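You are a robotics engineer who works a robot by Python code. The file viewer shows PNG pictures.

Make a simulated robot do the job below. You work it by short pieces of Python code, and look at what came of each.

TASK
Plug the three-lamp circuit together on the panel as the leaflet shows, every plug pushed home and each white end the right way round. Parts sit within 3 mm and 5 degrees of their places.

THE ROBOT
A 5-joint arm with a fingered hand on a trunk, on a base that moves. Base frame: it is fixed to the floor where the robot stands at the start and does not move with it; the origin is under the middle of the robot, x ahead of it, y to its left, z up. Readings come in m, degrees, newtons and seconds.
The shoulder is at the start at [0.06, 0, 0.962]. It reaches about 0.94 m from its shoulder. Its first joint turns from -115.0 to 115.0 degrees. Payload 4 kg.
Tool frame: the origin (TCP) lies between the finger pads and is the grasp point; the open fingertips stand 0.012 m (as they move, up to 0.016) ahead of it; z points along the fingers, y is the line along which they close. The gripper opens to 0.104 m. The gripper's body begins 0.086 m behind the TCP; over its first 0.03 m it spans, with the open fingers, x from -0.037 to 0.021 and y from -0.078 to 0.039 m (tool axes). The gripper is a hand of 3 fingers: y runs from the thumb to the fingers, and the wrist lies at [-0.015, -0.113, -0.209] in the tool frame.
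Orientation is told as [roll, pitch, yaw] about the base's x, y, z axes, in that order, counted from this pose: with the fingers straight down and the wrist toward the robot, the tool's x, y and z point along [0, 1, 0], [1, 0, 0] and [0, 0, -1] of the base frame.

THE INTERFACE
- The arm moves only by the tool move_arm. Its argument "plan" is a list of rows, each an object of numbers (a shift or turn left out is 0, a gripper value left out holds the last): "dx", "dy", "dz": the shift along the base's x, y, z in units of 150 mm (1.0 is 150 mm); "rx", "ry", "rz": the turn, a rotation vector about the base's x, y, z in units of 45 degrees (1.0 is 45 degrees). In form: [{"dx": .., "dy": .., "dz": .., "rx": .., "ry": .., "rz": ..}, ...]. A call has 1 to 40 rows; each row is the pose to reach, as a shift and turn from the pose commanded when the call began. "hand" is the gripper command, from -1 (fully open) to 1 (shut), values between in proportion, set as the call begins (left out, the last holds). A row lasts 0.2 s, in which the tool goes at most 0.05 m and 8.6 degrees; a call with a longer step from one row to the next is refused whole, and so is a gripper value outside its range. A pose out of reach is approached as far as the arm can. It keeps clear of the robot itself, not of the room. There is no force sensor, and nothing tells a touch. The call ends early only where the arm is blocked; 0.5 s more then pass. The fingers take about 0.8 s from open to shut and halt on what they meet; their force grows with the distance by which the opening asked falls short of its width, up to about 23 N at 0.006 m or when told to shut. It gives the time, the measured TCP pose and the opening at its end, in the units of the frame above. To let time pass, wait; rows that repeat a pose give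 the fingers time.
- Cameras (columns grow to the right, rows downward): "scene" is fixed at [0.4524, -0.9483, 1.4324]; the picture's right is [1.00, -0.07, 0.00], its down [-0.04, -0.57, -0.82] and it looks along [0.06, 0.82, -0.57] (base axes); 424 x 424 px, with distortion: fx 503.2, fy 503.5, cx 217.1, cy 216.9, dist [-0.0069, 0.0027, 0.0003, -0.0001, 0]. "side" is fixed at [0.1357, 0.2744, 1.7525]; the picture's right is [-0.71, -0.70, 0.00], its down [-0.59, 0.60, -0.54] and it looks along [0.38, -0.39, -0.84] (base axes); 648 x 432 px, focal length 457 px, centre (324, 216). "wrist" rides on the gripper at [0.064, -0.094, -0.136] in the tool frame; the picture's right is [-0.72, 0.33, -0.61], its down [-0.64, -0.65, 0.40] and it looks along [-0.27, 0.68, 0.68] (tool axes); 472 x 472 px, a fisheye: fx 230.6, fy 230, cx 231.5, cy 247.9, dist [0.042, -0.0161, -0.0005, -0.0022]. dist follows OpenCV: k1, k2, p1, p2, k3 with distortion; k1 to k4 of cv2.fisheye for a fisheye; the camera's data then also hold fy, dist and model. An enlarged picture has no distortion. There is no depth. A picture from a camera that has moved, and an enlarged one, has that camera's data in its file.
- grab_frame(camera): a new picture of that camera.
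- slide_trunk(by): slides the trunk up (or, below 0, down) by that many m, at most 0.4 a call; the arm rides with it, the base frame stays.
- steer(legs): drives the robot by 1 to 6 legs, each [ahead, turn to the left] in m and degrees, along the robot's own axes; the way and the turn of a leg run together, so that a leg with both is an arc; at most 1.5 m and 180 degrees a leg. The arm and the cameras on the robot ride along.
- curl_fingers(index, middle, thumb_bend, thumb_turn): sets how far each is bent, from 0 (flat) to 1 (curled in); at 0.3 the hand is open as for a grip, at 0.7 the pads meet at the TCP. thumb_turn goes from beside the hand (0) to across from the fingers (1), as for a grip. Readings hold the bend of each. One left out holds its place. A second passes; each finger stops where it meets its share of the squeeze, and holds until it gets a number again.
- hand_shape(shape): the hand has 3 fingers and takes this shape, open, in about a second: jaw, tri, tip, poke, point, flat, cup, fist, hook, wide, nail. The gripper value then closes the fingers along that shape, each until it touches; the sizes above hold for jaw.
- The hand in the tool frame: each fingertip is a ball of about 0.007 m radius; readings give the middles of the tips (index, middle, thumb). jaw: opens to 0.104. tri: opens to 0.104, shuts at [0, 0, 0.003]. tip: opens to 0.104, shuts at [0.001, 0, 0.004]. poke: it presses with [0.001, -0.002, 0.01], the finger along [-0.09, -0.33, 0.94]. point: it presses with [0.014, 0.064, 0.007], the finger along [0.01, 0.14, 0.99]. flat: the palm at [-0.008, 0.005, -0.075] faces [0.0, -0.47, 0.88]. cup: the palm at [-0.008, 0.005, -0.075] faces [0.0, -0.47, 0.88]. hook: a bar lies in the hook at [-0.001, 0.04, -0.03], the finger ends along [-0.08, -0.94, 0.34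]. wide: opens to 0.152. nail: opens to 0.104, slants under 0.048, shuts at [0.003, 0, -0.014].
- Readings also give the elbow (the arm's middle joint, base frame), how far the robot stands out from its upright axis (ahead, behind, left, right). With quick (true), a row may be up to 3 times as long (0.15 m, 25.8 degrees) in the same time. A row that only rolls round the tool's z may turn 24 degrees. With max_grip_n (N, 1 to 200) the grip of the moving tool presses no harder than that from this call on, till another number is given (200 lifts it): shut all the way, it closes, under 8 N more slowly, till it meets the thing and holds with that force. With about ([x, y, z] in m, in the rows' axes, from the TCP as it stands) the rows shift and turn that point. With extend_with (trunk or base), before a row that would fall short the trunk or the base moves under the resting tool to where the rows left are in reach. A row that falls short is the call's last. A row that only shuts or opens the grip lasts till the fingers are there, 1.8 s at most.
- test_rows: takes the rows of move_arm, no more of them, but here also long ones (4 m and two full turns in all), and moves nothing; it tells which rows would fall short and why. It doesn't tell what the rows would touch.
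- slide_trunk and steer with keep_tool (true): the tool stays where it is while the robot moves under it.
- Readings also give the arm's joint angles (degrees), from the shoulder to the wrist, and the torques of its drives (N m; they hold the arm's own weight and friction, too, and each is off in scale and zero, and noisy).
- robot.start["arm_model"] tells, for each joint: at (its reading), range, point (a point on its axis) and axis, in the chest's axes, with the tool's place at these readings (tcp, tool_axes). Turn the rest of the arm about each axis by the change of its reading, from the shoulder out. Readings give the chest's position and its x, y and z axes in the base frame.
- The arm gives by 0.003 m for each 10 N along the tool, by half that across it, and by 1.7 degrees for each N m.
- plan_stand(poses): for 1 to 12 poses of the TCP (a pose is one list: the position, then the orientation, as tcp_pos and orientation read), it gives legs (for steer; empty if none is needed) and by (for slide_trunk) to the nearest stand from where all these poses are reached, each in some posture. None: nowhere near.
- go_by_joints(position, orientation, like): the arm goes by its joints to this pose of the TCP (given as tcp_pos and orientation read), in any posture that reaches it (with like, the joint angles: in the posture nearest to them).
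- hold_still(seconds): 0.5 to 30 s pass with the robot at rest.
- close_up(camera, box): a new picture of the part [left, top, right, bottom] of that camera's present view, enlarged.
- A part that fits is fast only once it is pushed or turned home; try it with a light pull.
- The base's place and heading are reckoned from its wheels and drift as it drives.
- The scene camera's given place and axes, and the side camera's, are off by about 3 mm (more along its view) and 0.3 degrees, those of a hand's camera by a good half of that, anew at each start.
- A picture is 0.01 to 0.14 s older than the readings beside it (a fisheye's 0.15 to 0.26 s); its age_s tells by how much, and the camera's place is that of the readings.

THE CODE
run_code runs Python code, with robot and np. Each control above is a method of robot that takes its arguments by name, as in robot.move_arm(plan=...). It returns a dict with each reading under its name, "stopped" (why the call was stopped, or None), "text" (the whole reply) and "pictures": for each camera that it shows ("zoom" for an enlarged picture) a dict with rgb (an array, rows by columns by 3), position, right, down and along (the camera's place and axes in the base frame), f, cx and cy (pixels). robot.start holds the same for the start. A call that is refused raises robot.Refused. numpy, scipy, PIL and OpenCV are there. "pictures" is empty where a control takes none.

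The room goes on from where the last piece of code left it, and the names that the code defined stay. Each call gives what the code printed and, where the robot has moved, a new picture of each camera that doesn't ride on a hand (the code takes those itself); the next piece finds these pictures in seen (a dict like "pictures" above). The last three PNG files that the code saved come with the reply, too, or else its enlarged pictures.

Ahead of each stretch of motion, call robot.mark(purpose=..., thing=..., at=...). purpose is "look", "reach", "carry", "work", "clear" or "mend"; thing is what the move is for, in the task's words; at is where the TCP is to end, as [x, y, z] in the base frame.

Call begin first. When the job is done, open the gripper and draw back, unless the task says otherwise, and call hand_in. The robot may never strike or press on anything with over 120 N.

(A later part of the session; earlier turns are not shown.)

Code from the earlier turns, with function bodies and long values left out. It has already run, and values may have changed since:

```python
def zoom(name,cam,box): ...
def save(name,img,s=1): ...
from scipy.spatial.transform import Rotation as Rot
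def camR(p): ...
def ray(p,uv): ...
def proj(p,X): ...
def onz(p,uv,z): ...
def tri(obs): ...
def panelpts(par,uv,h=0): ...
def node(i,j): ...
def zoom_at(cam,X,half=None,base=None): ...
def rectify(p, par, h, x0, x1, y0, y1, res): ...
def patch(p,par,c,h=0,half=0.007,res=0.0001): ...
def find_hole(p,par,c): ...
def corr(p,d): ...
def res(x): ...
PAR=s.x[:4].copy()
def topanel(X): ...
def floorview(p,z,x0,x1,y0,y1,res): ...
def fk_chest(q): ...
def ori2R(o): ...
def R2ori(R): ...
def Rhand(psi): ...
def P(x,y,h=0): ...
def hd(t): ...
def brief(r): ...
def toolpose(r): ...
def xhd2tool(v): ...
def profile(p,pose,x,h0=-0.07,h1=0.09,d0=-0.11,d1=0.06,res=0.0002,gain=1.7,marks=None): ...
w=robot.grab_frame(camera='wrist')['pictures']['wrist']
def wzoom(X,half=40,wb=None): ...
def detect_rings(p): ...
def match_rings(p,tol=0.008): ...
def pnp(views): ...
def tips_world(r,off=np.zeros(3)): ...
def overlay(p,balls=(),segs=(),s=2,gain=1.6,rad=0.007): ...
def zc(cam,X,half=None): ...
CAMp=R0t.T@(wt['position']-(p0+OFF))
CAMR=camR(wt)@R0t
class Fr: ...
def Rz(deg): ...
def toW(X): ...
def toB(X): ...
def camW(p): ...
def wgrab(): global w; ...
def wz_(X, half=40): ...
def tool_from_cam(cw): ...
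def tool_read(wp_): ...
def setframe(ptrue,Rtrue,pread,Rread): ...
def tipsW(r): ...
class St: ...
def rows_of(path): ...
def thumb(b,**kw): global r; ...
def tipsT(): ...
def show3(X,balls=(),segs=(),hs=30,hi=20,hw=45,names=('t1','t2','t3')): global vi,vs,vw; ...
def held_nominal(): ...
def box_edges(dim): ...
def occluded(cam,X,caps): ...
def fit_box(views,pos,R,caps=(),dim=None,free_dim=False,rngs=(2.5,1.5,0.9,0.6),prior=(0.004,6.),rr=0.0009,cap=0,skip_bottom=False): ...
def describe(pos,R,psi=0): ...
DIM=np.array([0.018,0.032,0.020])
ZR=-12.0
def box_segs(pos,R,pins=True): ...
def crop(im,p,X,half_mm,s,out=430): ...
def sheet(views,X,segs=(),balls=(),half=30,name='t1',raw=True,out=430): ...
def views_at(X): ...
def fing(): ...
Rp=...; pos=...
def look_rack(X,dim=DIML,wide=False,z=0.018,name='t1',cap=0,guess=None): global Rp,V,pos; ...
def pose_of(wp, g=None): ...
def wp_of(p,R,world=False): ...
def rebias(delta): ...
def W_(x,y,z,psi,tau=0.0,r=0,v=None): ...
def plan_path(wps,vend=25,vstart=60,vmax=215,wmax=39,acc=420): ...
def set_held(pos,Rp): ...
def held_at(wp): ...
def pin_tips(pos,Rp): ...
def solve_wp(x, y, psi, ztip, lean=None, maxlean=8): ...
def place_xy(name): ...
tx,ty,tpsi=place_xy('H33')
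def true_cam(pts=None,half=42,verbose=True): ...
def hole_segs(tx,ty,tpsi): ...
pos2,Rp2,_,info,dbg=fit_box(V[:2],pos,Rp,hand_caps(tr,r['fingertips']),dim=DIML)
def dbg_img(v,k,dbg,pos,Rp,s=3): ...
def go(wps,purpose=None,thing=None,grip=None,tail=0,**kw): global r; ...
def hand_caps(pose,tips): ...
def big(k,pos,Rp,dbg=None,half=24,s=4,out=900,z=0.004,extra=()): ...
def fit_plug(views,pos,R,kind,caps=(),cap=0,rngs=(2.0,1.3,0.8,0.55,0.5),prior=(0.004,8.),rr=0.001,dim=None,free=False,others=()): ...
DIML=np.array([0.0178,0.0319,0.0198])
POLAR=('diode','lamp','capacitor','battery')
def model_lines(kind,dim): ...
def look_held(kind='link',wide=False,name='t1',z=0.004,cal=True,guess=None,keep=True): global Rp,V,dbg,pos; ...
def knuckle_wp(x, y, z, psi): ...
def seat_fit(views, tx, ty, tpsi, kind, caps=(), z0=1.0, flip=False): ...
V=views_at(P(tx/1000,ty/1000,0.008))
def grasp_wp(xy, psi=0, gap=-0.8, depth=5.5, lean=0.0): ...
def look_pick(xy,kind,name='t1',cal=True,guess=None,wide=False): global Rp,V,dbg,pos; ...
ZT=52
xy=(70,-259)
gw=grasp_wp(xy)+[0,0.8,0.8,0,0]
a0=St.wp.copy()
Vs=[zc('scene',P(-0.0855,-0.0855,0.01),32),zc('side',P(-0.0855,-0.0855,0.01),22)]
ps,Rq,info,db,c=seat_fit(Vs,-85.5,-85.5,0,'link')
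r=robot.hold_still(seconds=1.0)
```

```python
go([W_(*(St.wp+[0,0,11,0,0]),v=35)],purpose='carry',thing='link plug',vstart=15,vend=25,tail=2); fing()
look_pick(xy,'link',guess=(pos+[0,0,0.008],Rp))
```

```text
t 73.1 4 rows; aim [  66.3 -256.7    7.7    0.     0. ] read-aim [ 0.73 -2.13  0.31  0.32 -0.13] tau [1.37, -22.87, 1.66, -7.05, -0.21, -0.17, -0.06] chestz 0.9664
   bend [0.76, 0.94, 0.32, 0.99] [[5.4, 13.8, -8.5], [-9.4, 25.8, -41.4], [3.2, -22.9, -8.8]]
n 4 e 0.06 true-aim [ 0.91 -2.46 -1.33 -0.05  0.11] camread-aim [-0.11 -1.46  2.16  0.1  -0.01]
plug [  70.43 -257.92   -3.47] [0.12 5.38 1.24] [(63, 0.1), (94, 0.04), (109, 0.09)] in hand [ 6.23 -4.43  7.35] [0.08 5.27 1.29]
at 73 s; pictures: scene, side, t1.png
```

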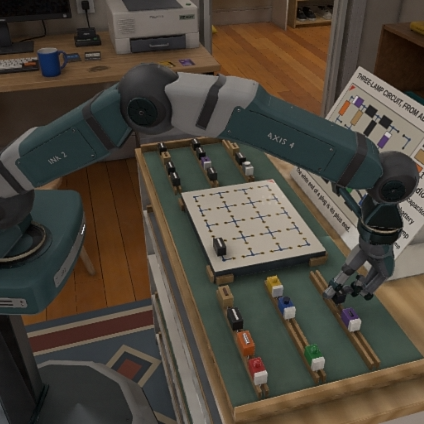

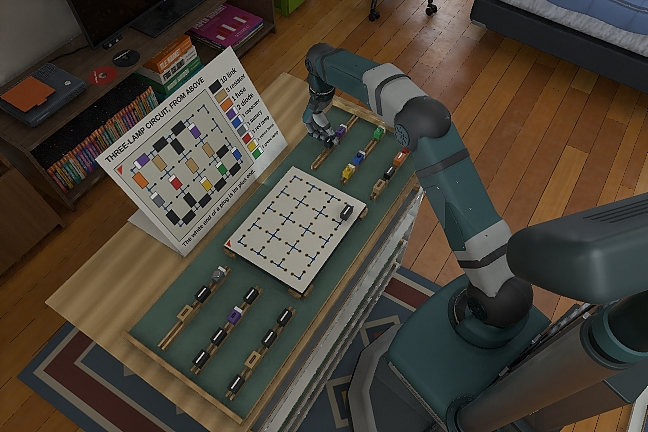

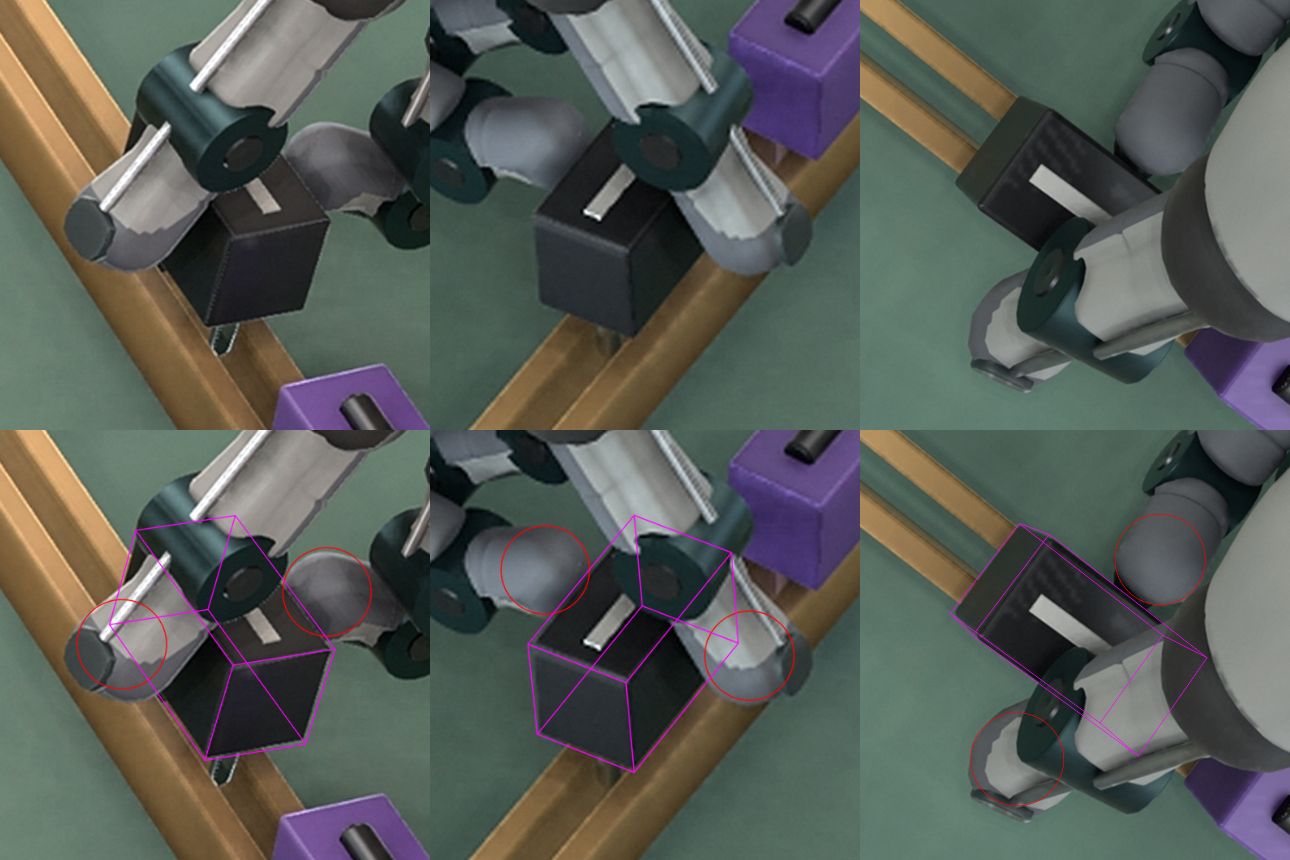

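```python
r=robot.hold_still(seconds=1.5); fing()
look_pick(xy,'link',guess=(pos,Rp))
```

```text
bend [0.76, 0.94, 0.33, 0.99] [[5.4, 13.8, -8.5], [-9.4, 25.8, -41.4], [3.2, -22.9, -8.8]]
n 4 e 0.07 true-aim [ 0.72 -2.45 -1.78 -0.1   0.13] camread-aim [-0.17 -1.55  1.95  0.1   0.  ]
plug [  70.38 -257.83   -3.7 ] [0.56 5.14 1.52] [(64, 0.1), (92, 0.04), (109, 0.06)] in hand [ 6.31 -4.29  7.14] [0.45 5.05 1.62]
at 75 s; pictures: scene, side, t1.png
```

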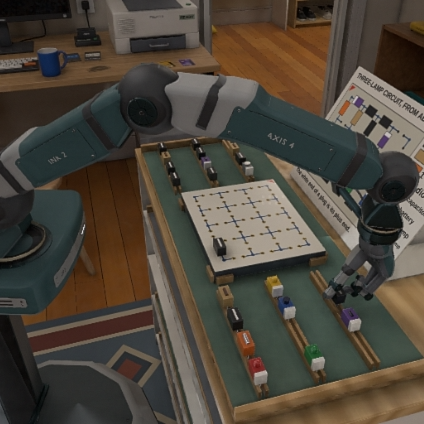

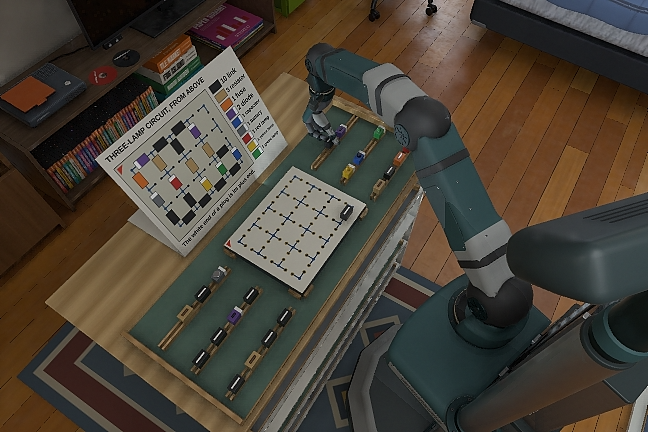

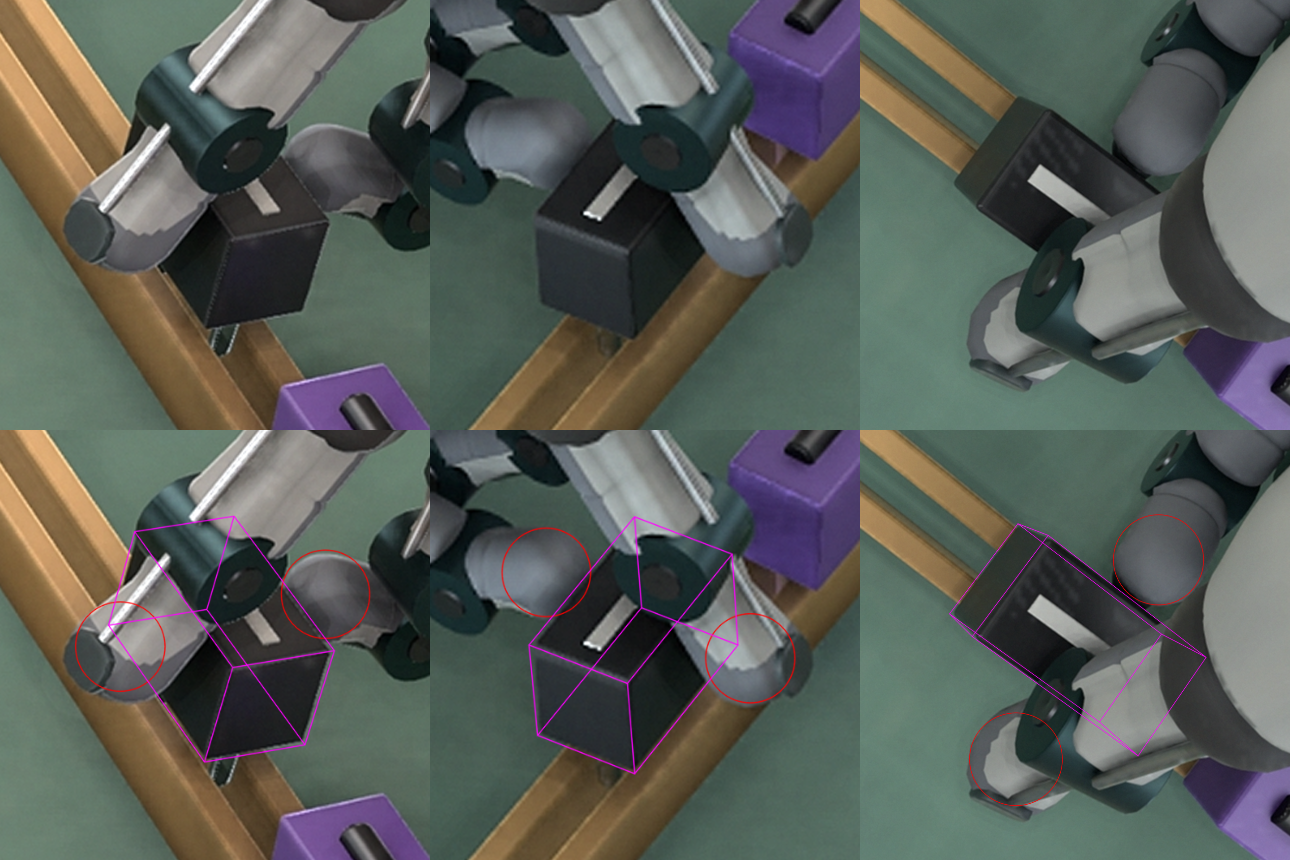

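```python
BIAS=np.array([1.2,-0.8,-1.3,-0.2,0.2])
def carry(name,thing,ztip=5.5,maxlean=7,zt=56):
    global tx,ty,tpsi
    tx,ty,tpsi=place_xy(name); wp=solve_wp(tx,ty,tpsi,ztip,maxlean=maxlean)-BIAS; a0=St.wp.copy()
    go([W_(a0[0],a0[1],zt,a0[3],a0[4],r=20,v=110),W_(wp[0],wp[1],zt,wp[3],wp[4],r=20),W_(*wp,v=90)],purpose='carry',thing=thing,vstart=25,vend=10,tail=2); fing()
set_held(pos,Rp)
carry('H23','link plug')
look_held('link',wide=True)
```

```text
t 77.5 14 rows; aim [-91.  -28.8  29.1  -1.4  -5.3] read-aim [ 1.31  0.75  0.91 -0.04  0.14] tau [1.49, -13.25, 1.66, -5.88, -0.19, -0.44, -0.05] chestz 0.9664
   bend [0.76, 0.94, 0.33, 0.99] [[5.4, 13.8, -8.5], [-9.4, 25.8, -41.4], [3.2, -22.9, -8.8]]
n 25 e 0.13 true-aim [ 1.39  0.24 -1.32 -0.24  0.24] camread-aim [ 0.25  1.69  1.57 -0.03  0.19]
plug [-85.3  -27.28  18.  ] [ 0.34  0.5  -0.04] [(103, 0.06), (92, 0.1), (111, 0.07)] score 239 
  in hand [ 6.48 -4.32  7.62] [0.65 5.52 1.61] tips-holes [[0.1, 1.3, 5.06], [0.08, 1.3, 4.95]]
at 78 s; pictures: scene, side, t1.png
```

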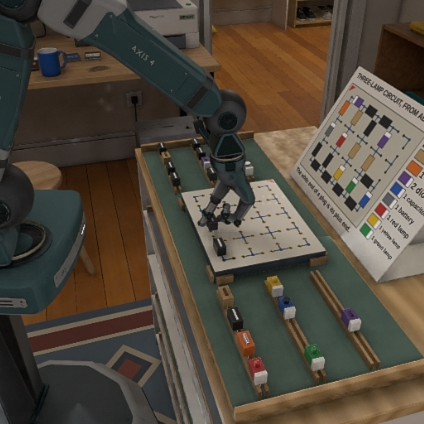

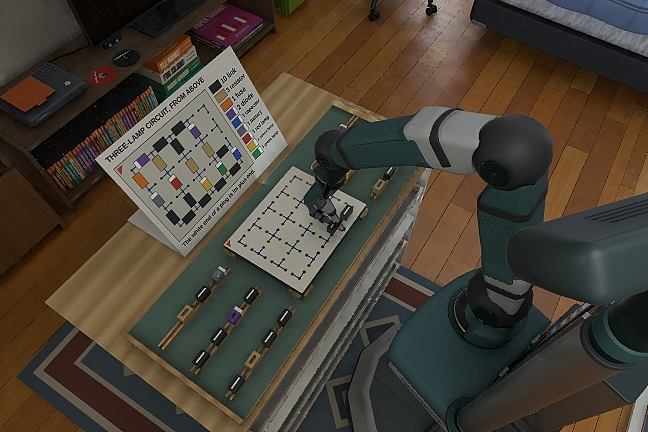

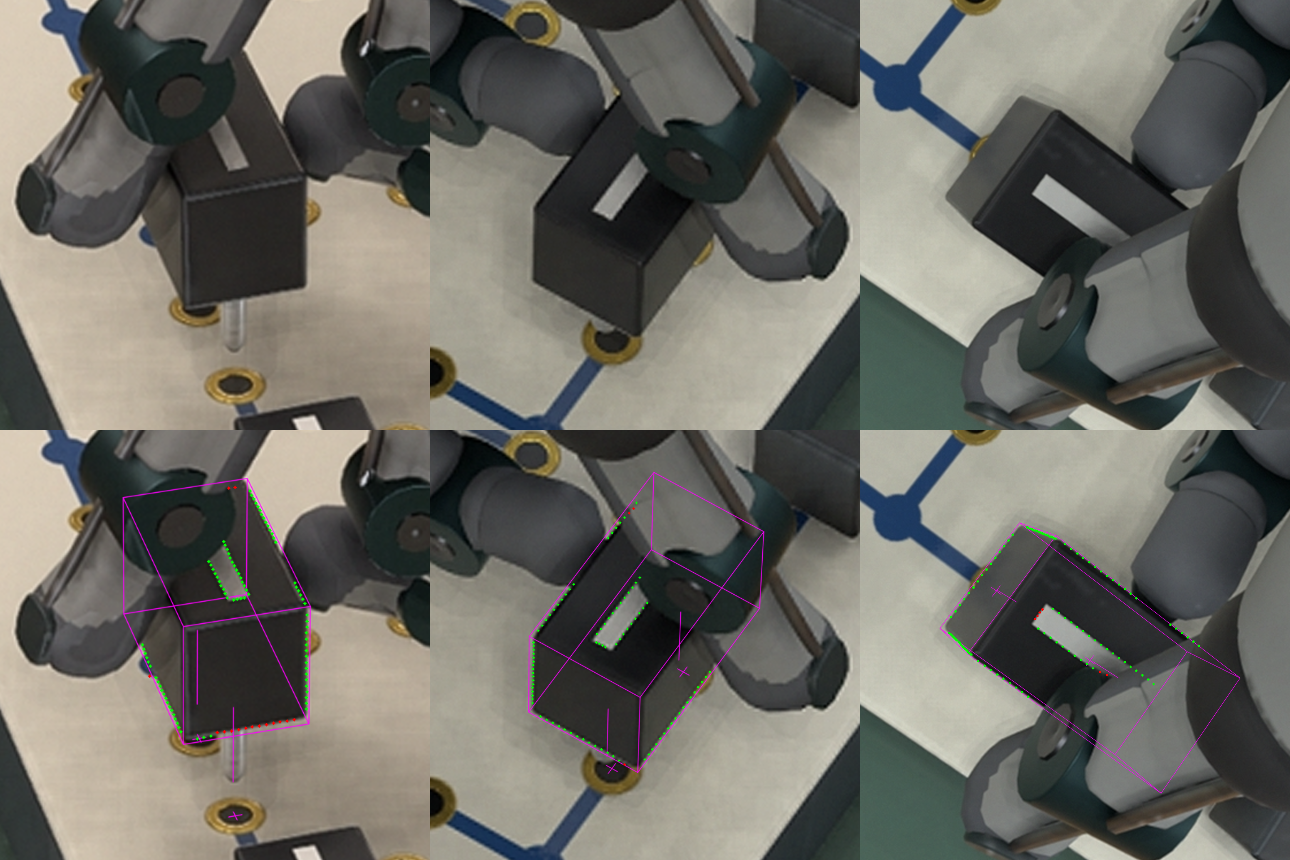

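```python
def insert(thing,depth=5.5,gain=1.0):
    e=St.err.mean(0); dv=St.err[0]-St.err[1]; a_=np.radians(tpsi)
    dyaw=np.degrees(np.dot(dv[:2],[np.cos(a_),np.sin(a_)])/19.0)
    a0=St.wp.copy(); a1=a0+[0,0,0,dyaw,0]
    sh=pin_tips(*held_at(a1)).mean(0)-pin_tips(*held_at(a0)).mean(0)
    low=St.err[:,2].min(); a1[:2]-=gain*e[:2]+sh[:2]; a1[2]-=max(0,low-2.5)
    up=Rz(-PAR[3])@Rp[:,2]; a2=a1.copy(); a2[2]=a0[2]-e[2]-2.0
    a3=a2.copy(); a3[2]=a0[2]-e[2]-depth-0.8; a3[:2]-=up[:2]*30*0.7   # ease the plug upright once the tips are in
    go([W_(*a1,r=1,v=14),W_(*a2,r=1,v=14),W_(*a3,v=16)],purpose='work',thing=thing+': into its sockets',vstart=10,vend=10,tail=2); fing()
insert('link plug')
look_held('link',wide=True)
```

```text
t 78.8 6 rows; aim [-91.2 -30.   17.8  -1.4  -5.3] read-aim [-0.2  -0.66  0.81 -0.08  0.14] tau [1.55, -12.21, 1.7, -5.35, -0.19, -0.48, -0.09] chestz 0.9665
   bend [0.76, 0.94, 0.33, 0.99] [[4.7, 12.7, -8.4], [-9.4, 25.8, -41.4], [3.2, -22.9, -8.8]]
n 25 e 0.12 true-aim [ 0.1   0.03  0.23 -0.31  0.19] camread-aim [-1.44  0.72  2.71 -0.06  0.22]
plug [-85.96 -28.62   9.14] [ 0.44 -1.47  0.21] [(99, 0.05), (83, 0.05), (103, 0.06)] score 235 
  in hand [ 6.55 -3.36  6.81] [0.87 3.58 1.87] tips-holes [[-0.16, -0.02, -3.78], [-0.09, -0.02, -3.92]]
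at 79 s; pictures: scene, side, t1.png
```

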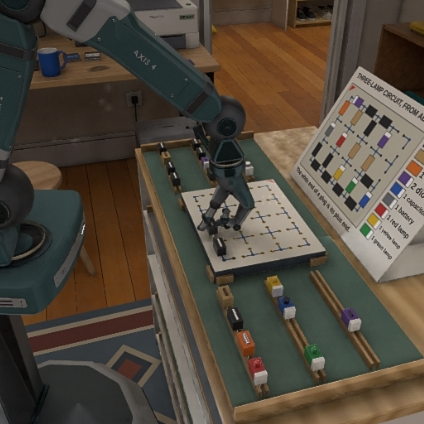

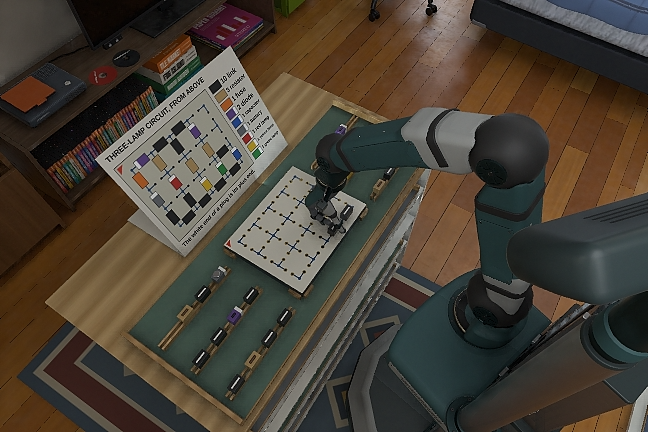

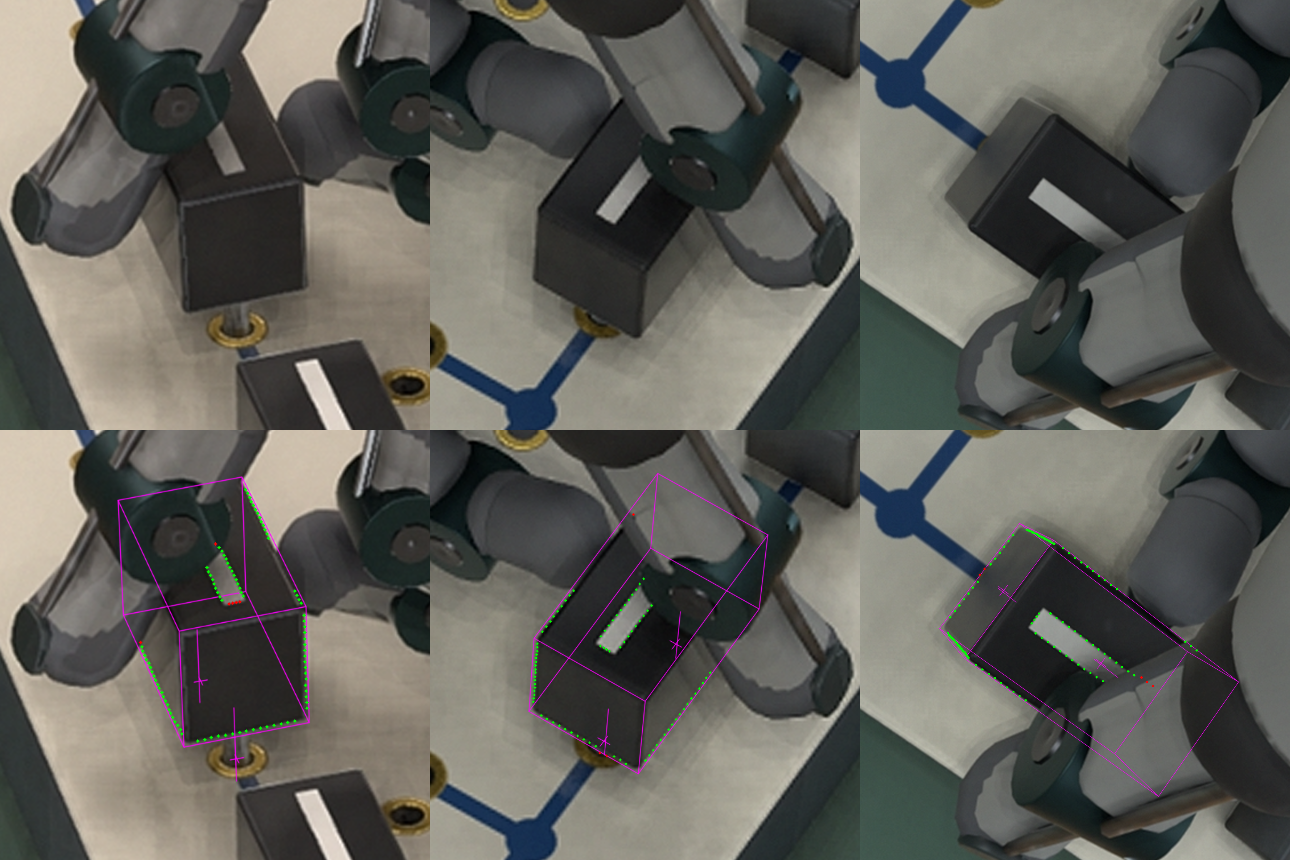

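```python
go([W_(*(St.wp+[0.8,0,-4,0,0]),v=16)],vstart=10,vend=10,tail=1); fing()
robot.mark(purpose='clear',thing='link plug',at=[float(v) for v in r['tcp_pos']])
thumb(0.3); fing()
look_held('link',wide=True,keep=False,guess=(P(tx/1000,ty/1000,0.007),Rz(PAR[3]+tpsi)))
```

```text
t 79.8 3 rows; aim [-90.4 -30.   13.8  -1.4  -5.3] read-aim [-1.22 -1.22  1.51 -0.18  0.14] tau [1.33, -11.53, 1.67, -4.88, -0.22, -0.67, -0.05] chestz 0.9665
   bend [0.77, 0.94, 0.32, 0.99] [[4.7, 12.7, -8.4], [-9.4, 25.8, -41.4], [3.3, -23.1, -9.1]]
t 81.1 thumb 0.3 index [ 4.6 13.3 -8.7] thumb [  6.2 -39.9 -23.5] w 0.0396 read-aim [ 0.27 -0.94  0.51 -0.08  0.14]
   bend [0.77, 0.94, 0.32, 0.94] [[4.6, 13.3, -8.7], [-9.4, 25.8, -41.4], [6.2, -39.9, -23.5]]
n 24 e 0.11 true-aim [ 0.31 -0.45 -0.86 -0.31  0.14] camread-aim [ 0.42 -0.61  1.18 -0.09  0.12]
plug [-85.83 -28.75   6.15] [ 2.03 -0.95 -0.03] [(169, 0.05), (116, 0.05), (118, 0.03)] score 353 
  in hand [ 6.87 -4.06  4.63] [2.47 4.17 1.56] tips-holes [[-0.11, 0.21, -6.5], [-0.11, 0.22, -7.17]]
at 81 s; pictures: scene, side, t1.png
```

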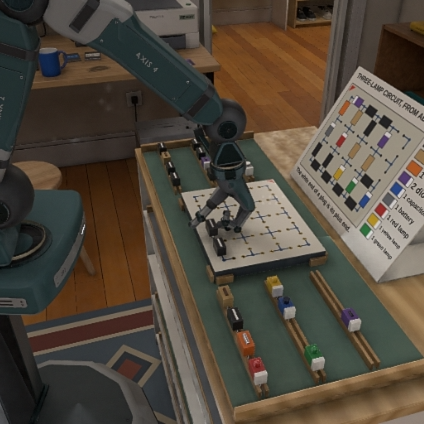

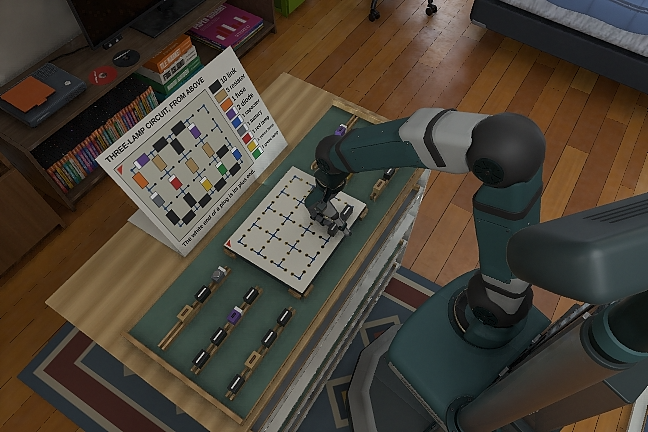

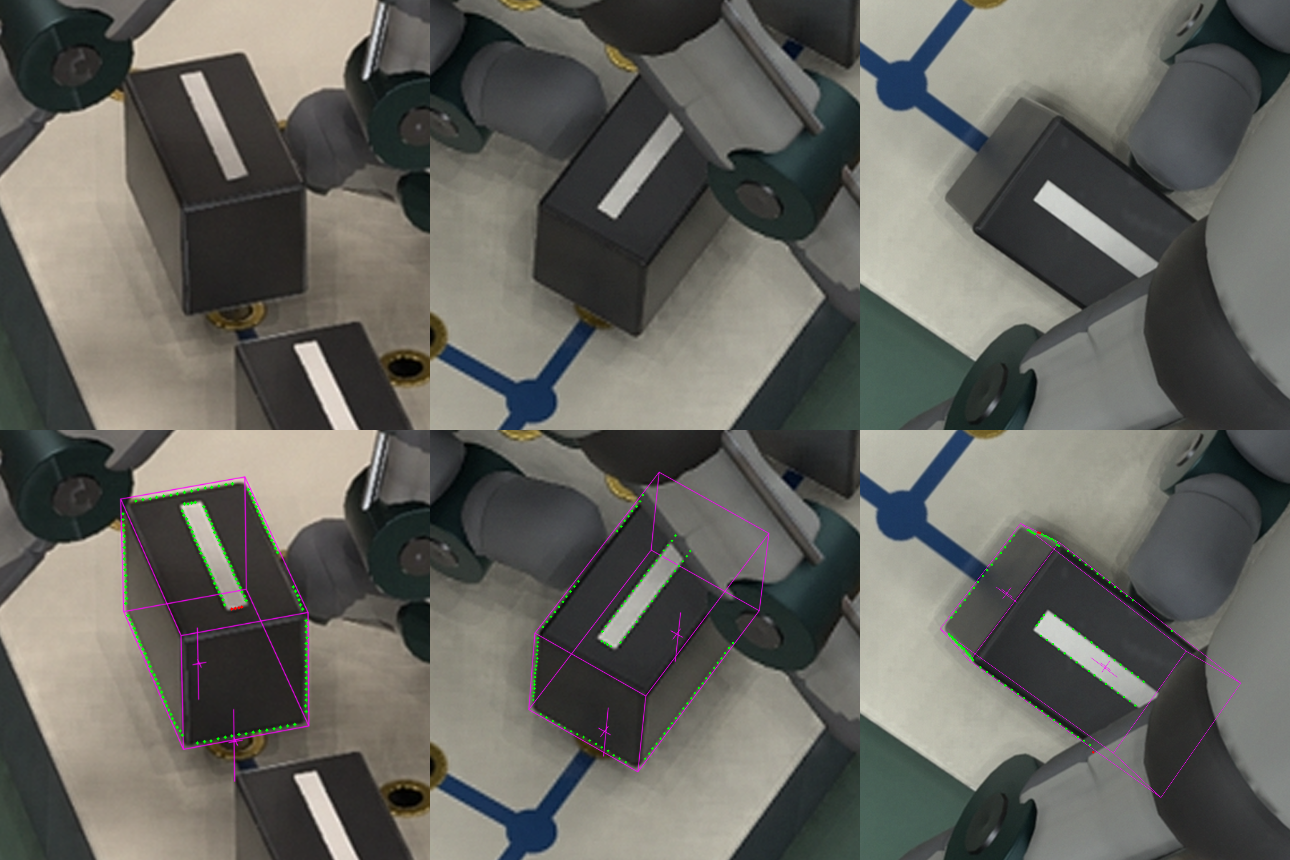

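```python
def cam_from_tool(pt,Rt):   # set the hand camera's correction from a true tool pose
    cw=camW(w); Rc=CAMR@Rt.T
    St.d=np.r_[pt+Rt@CAMp-cw['position'],Rot.from_matrix(Rc.T@camR(cw)).as_rotvec()]; St.true=(pt,Rt); St.wt=wp_of(pt,Rt,True); St.wt[3]=(St.wt[3]-St.wp[3]+180)%360-180+St.wp[3]
def look_pick(xy,kind,name='t1',guess=None,fresh=False,show=True):
    global V,pos,Rp,dbg
    X=P(xy[0]/1000,xy[1]/1000,ZR/1000); wgrab()
    p,R=pose_of(St.wp+np.r_[St.pb,-0.12,0.1]); cam_from_tool(toW(p),Rz(Fr.yaw)@R)
    g=(X,Rz(PAR[3])) if guess is None else guess; kw=dict(cap=St.cap if kind in POLAR else 0,dim=DIML if kind=='link' else DIM)
    V=views_at(g[0]+[0,0,0.012]); pos,Rp=g
    for it in range(2):
        caps=hand_caps(St.true,r['fingertips'])
        if it==0 and not fresh: pos,Rp,_,info,dbg=fit_plug(V[:2],pos,Rp,kind,caps,prior=(0.002,4),rngs=(2,1.3,0.8,0.55),**kw)
        p2,_,_,info,_=fit_plug(V[2:],pos,Rp,kind,caps,prior=(np.array([0.003,0.003,0.0007]),0.02),rngs=(3,2,1.3,0.8,0.55) if it==0 else (0.8,0.55),**kw)
        sh=pos-p2; cam_from_tool(St.true[0]+sh,St.true[1]); V[2]=dict(V[2],position=V[2]['position']+sh)
        pos,Rp,_,info,dbg=fit_plug(V,pos,Rp,kind,hand_caps(St.true,r['fingertips']),prior=(0.002,4),rngs=(1.3,0.8,0.55,0.5),**kw)
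    St.pb=(St.wt-St.wp)[:3]
    St.inh=hd(St.true[1].T@(pos-St.true[0]))[0]*1000; inh=np.degrees(Rot.from_matrix(Rz(-PAR[3])@Rhand(0)@St.true[1].T@Rp).as_rotvec())
    tp=(tipsT()-pos)@Rp*1000
    print('true-aim',St.pb.round(2),'plug',*[a_.round(2) for a_ in describe(pos,Rp)],info,'\n  in hand',St.inh.round(2),inh.round(2),'index in plug',tp[0].round(1),'thumb',tp[2].round(1))
    if show: sheet(V,pos+[0,0,0.018],box_segs(pos,Rp,False),tipsT()[[0,2]],half=34,name=name)
def reach_wps(xy,psi=0,lean=0.0,bias=(0,0,0),depth=6.0,zt=58,gap=-0.6):
    gw=grasp_wp(xy,psi,gap=gap,lean=lean,depth=depth)-np.r_[bias,0,0]; a0=St.wp.copy(); St.pb=np.array(bias,float)
    h0=np.array([np.cos(np.radians(a0[3])),np.sin(np.radians(a0[3])),0,0,0]); h1=np.array([np.cos(np.radians(psi)),np.sin(np.radians(psi)),0,0,0])
    up=a0+h0*5; up[2]=zt; dn=gw+h1*4; top=dn.copy(); top[2]=zt
    return [W_(*(a0+h0*2.5+[0,0,3,0,0]),r=2),W_(*up,r=18),W_(*top,r=22),W_(*dn,r=3,v=110),W_(*gw,v=15)]
xy=(70,-313); St.cap=-1
wps=reach_wps(xy,0,4.0,(0.2,-2.0,-1.3)); path=plan_path(wps,vstart=30,vend=10); print(path.round(1)); print(robot.test_rows(plan=rows_of(path))['text'])
```

```text
[[ -87.7  -30.1   20.4   -1.4   -5.3]
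 [ -86.7  -30.1   37.8   -1.4   -5.3]
 [ -82.   -36.6   55.7   -1.3   -5. ]
 [ -71.4  -55.7   58.    -1.3   -4.4]
 [ -54.4  -86.8   58.    -1.1   -3.4]
 [ -34.5 -123.1   58.    -0.9   -2.2]
 [ -14.6 -159.5   58.    -0.7   -1. ]
 [   5.3 -195.8   58.    -0.6    0.2]
 [  25.3 -232.2   58.    -0.4    1.4]
 [  44.9 -268.    58.    -0.2    2.6]
 [  58.9 -293.6   57.9   -0.1    3.4]
 [  67.4 -309.2   46.9   -0.     3.9]
 [  68.3 -310.8   25.9    0.     4. ]
 [  68.3 -310.8    5.9    0.     4. ]
 [  67.1 -310.8   -1.3    0.     4. ]
 [  64.3 -310.8   -1.6    0.     4. ]]
every row is in reach
fingertips at the last pose, as now bent (base frame): [[0.748, -0.364, 0.826], [0.766, -0.375, 0.857], [0.697, -0.374, 0.844]]
at 81 s; pictures: scene, side
```

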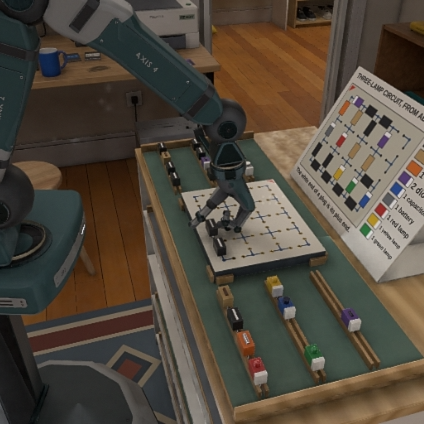

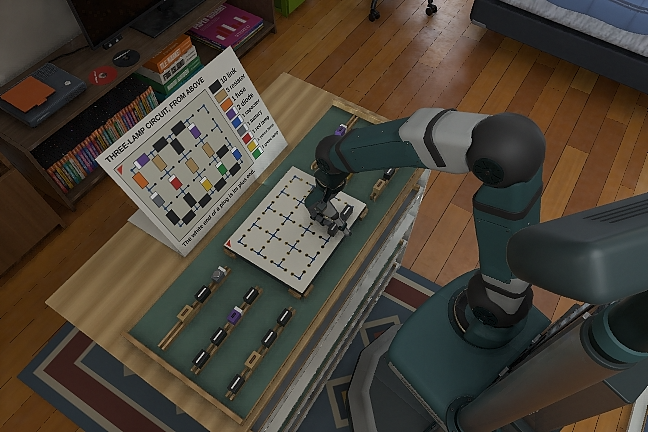

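```python
go(wps,purpose='reach',thing='diode plug',tail=2,vstart=30,vend=10); fing()
look_pick(xy,'diode',fresh=False)
```

```text
t 84.8 18 rows; aim [  64.3 -310.8   -1.6    0.     4. ] read-aim [ 1.51 -2.93  0.82  0.03 -0.05] tau [1.45, -24.79, 1.82, -7.09, -0.2, -0.1, -0.1] chestz 0.9664
   bend [0.77, 0.94, 0.3, 0.95] [[4.6, 13.3, -8.7], [-9.4, 25.8, -41.4], [4.9, -48.8, -34.9]]
true-aim [-0.32 -2.75 -4.17] plug [  69.66 -313.    -11.72] [ 0.42 -1.49 -0.03] [(108, 0.07), (116, 0.08), (68, 0.01)] 
  in hand [ 5.36 -1.69  3.06] [-1.62 -5.05  0.13] index in plug [16.  -1.1 10.4] thumb [-43.6  -1.5  41.9]
at 85 s; pictures: scene, side, t1.png
```

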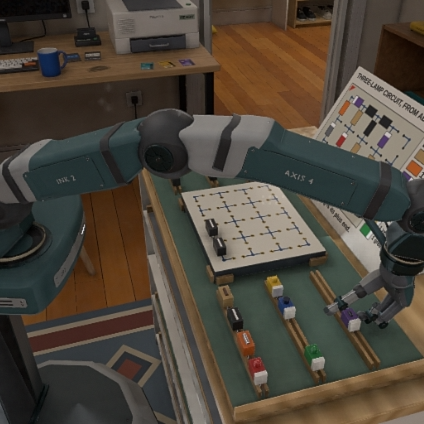

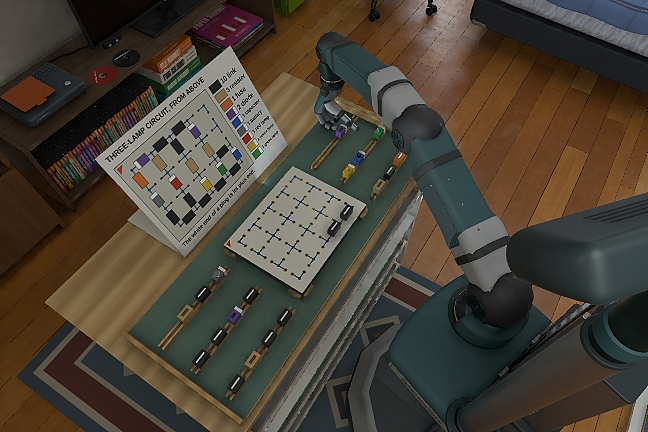

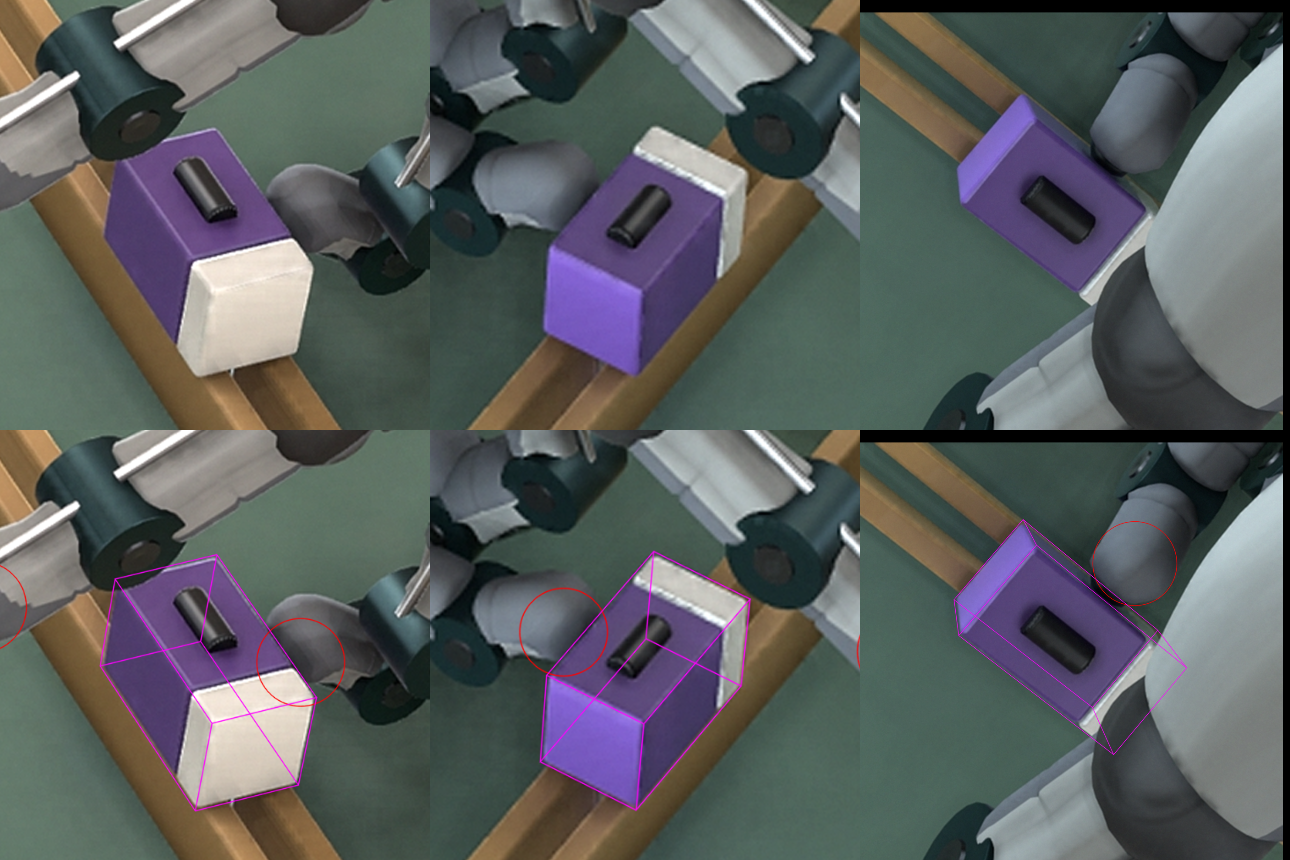

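```python
import inspect
def look_pick(xy,kind,name='t1',guess=None,fresh=False,show=True):
    global V,pos,Rp,dbg
    X=P(xy[0]/1000,xy[1]/1000,ZR/1000); wgrab(); St.pb[2]=-1.3
    p,R=pose_of(St.wp+np.r_[St.pb,-0.12,0.1]); cam_from_tool(toW(p),Rz(Fr.yaw)@R)
    g=(X,Rz(PAR[3])) if guess is None else guess; kw=dict(cap=St.cap if kind in POLAR else 0,dim=DIML if kind=='link' else DIM)
    V=views_at(g[0]+[0,0,0.012]); pos,Rp=g
    for it in range(3):
        caps=hand_caps(St.true,r['fingertips'])
        if it==0 and not fresh: pos,Rp,_,info,dbg=fit_plug(V[:2],pos,Rp,kind,caps,prior=(0.002,4),rngs=(3,2,1.3,0.8,0.55),**kw)
        p2,_,_,info,_=fit_plug(V[2:],pos,Rp,kind,caps,prior=(np.array([0.003,0.003,0.00002]),0.02),rngs=(3,2,1.3,0.8,0.55) if it==0 else (0.8,0.55),**kw)
        sh=pos-p2; cam_from_tool(St.true[0]+sh,St.true[1]); V[2]=dict(V[2],position=V[2]['position']+sh)
        pos,Rp,_,info,dbg=fit_plug(V,pos,Rp,kind,hand_caps(St.true,r['fingertips']),prior=(0.002,4),rngs=(1.3,0.8,0.55,0.5),**kw)
    St.pb=(St.wt-St.wp)[:3]
    St.inh=hd(St.true[1].T@(pos-St.true[0]))[0]*1000; inh=np.degrees(Rot.from_matrix(Rz(-PAR[3])@Rhand(0)@St.true[1].T@Rp).as_rotvec())
    tp=(tipsT()-pos)@Rp*1000
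    print('true-aim',St.pb.round(2),'plug',*[a_.round(2) for a_ in describe(pos,Rp)],info,'\n  in hand',St.inh.round(2),inh.round(2),'index in plug',tp[0].round(1),'thumb',tp[2].round(1))
    if show: sheet(V,pos+[0,0,0.018],box_segs(pos,Rp,False),tipsT()[[0,2]],half=34,name=name)
def close(wait=0.9):
    global r
    thumb(0.72); r=robot.hold_still(seconds=wait); print('t',r['clock'],r['joint torques']); fing()
close()
look_pick(xy,'diode',guess=(pos,Rp))
go([W_(*(St.wp+[0,0,11,0,0]),v=35)],purpose='carry',thing='diode plug',vstart=15,vend=25,tail=2); fing()
look_pick(xy,'diode',guess=(pos+[0,0,0.0085],Rp@Rot.from_euler('y',2,degrees=True).as_matrix()),name='t2')
```

```text
t 86.1 thumb 0.72 index [ 4.6 13.3 -8.7] thumb [  0.1 -33.3 -18. ] w 0.0335 read-aim [ 1.43 -2.81  0.82  0.03 -0.05]
t 87.0 [1.35, -24.72, 1.51, -6.91, -0.17, -0.17, -0.09]
   bend [0.76, 0.94, 0.37, 1.0] [[4.6, 13.3, -8.7], [-9.4, 25.8, -41.4], [2.3, -21.9, -8.5]]
true-aim [ 0.18 -2.29 -1.31] plug [  69.73 -313.1   -11.92] [-0.25 -0.1   0.8 ] [(52, 0.03), (66, 0.07), (59, 0.08)] 
  in hand [ 4.69 -1.93  6.12] [-2.32 -3.64  0.91] index in plug [16.2 -0.9 13.8] thumb [-19.   -2.7  15.7]
t 87.9 4 rows; aim [  64.3 -310.8    9.4    0.     4. ] read-aim [ 2.01 -1.   -0.49  0.16 -0.12] tau [1.43, -24.87, 1.54, -7.2, -0.2, 0.0, -0.09] chestz 0.9664
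   bend [0.76, 0.94, 0.7, 1.0] [[5.4, 13.3, -8.1], [-9.4, 25.8, -41.4], [1.4, -20.1, -8.4]]
true-aim [-0.07 -0.45 -1.31] plug [  69.42 -311.39   -4.19] [-0.12  0.4   2.39] [(57, 0.04), (65, 0.03), (62, 0.02)] 
  in hand [ 4.44 -1.78  9.39] [-2.24 -3.11  2.5 ] index in plug [16.  -0.4 16.7] thumb [-17.5  -3.   18.6]
at 88 s; pictures: scene, side, t1.png, t2.png
```

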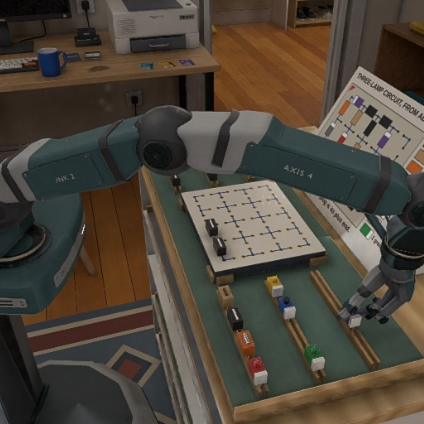

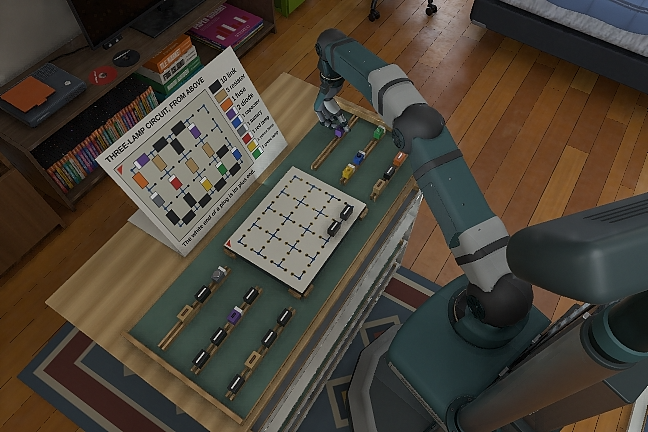

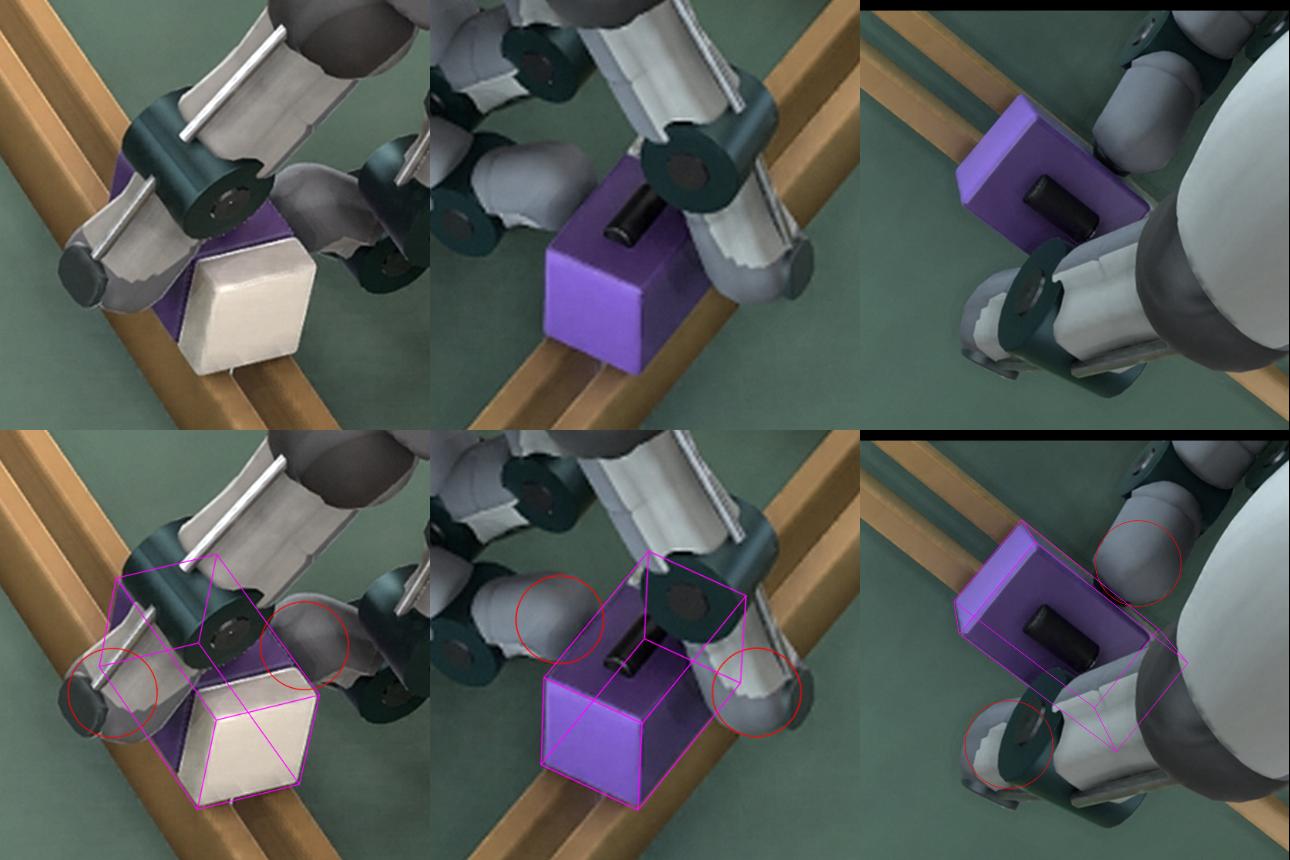

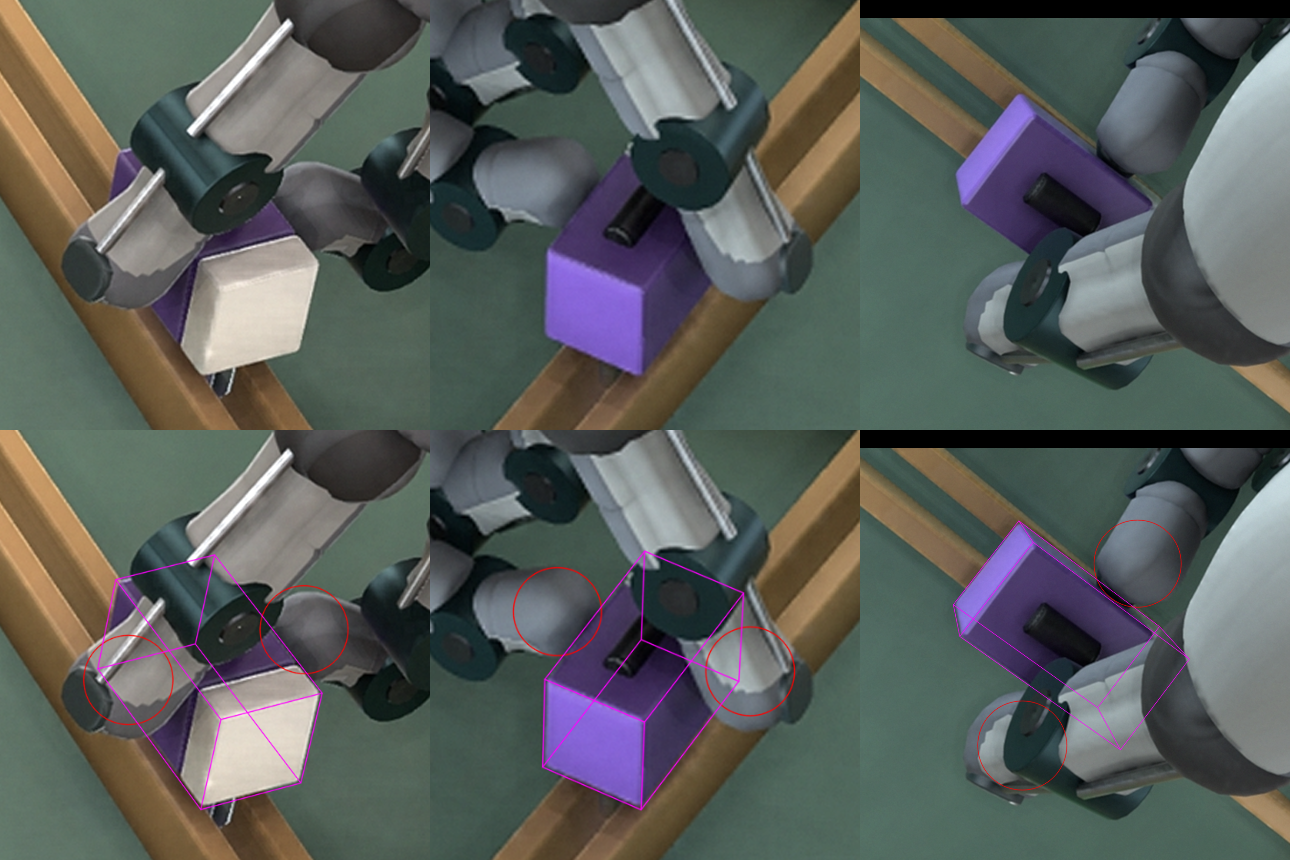

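```python
set_held(pos+[0,0,0.0012],Rp)
carry('V30','diode plug',zt=66)
look_held('diode',wide=True)
```

```text
t 92.2 20 rows; aim [ 55.4 -62.7  30.5  87.8   2. ] read-aim [ 0.57 -1.91  1.23  0.22 -0.19] tau [1.81, -19.66, 1.67, -6.33, -0.2, -0.15, -0.11] chestz 0.9664
   bend [0.76, 0.94, 0.7, 1.0] [[5.4, 13.3, -8.1], [-9.4, 25.8, -41.4], [1.4, -20.1, -8.4]]
n 26 e 0.08 true-aim [ 1.71 -2.46 -0.4  -0.14 -0.14] camread-aim [-0.32 -2.59  1.93  0.05 -0.03]
plug [ 56.95 -59.24  19.2 ] [ 2.49 -0.99  0.17] [(59, 0.04), (85, 0.07), (60, 0.31)] score 147 
  in hand [ 5.08 -1.75  8.39] [-2.82 -2.54  2.59] tips-holes [[0.18, -1.7, 6.05], [0.18, -1.65, 6.38]]
at 92 s; pictures: scene, side, t1.png
```

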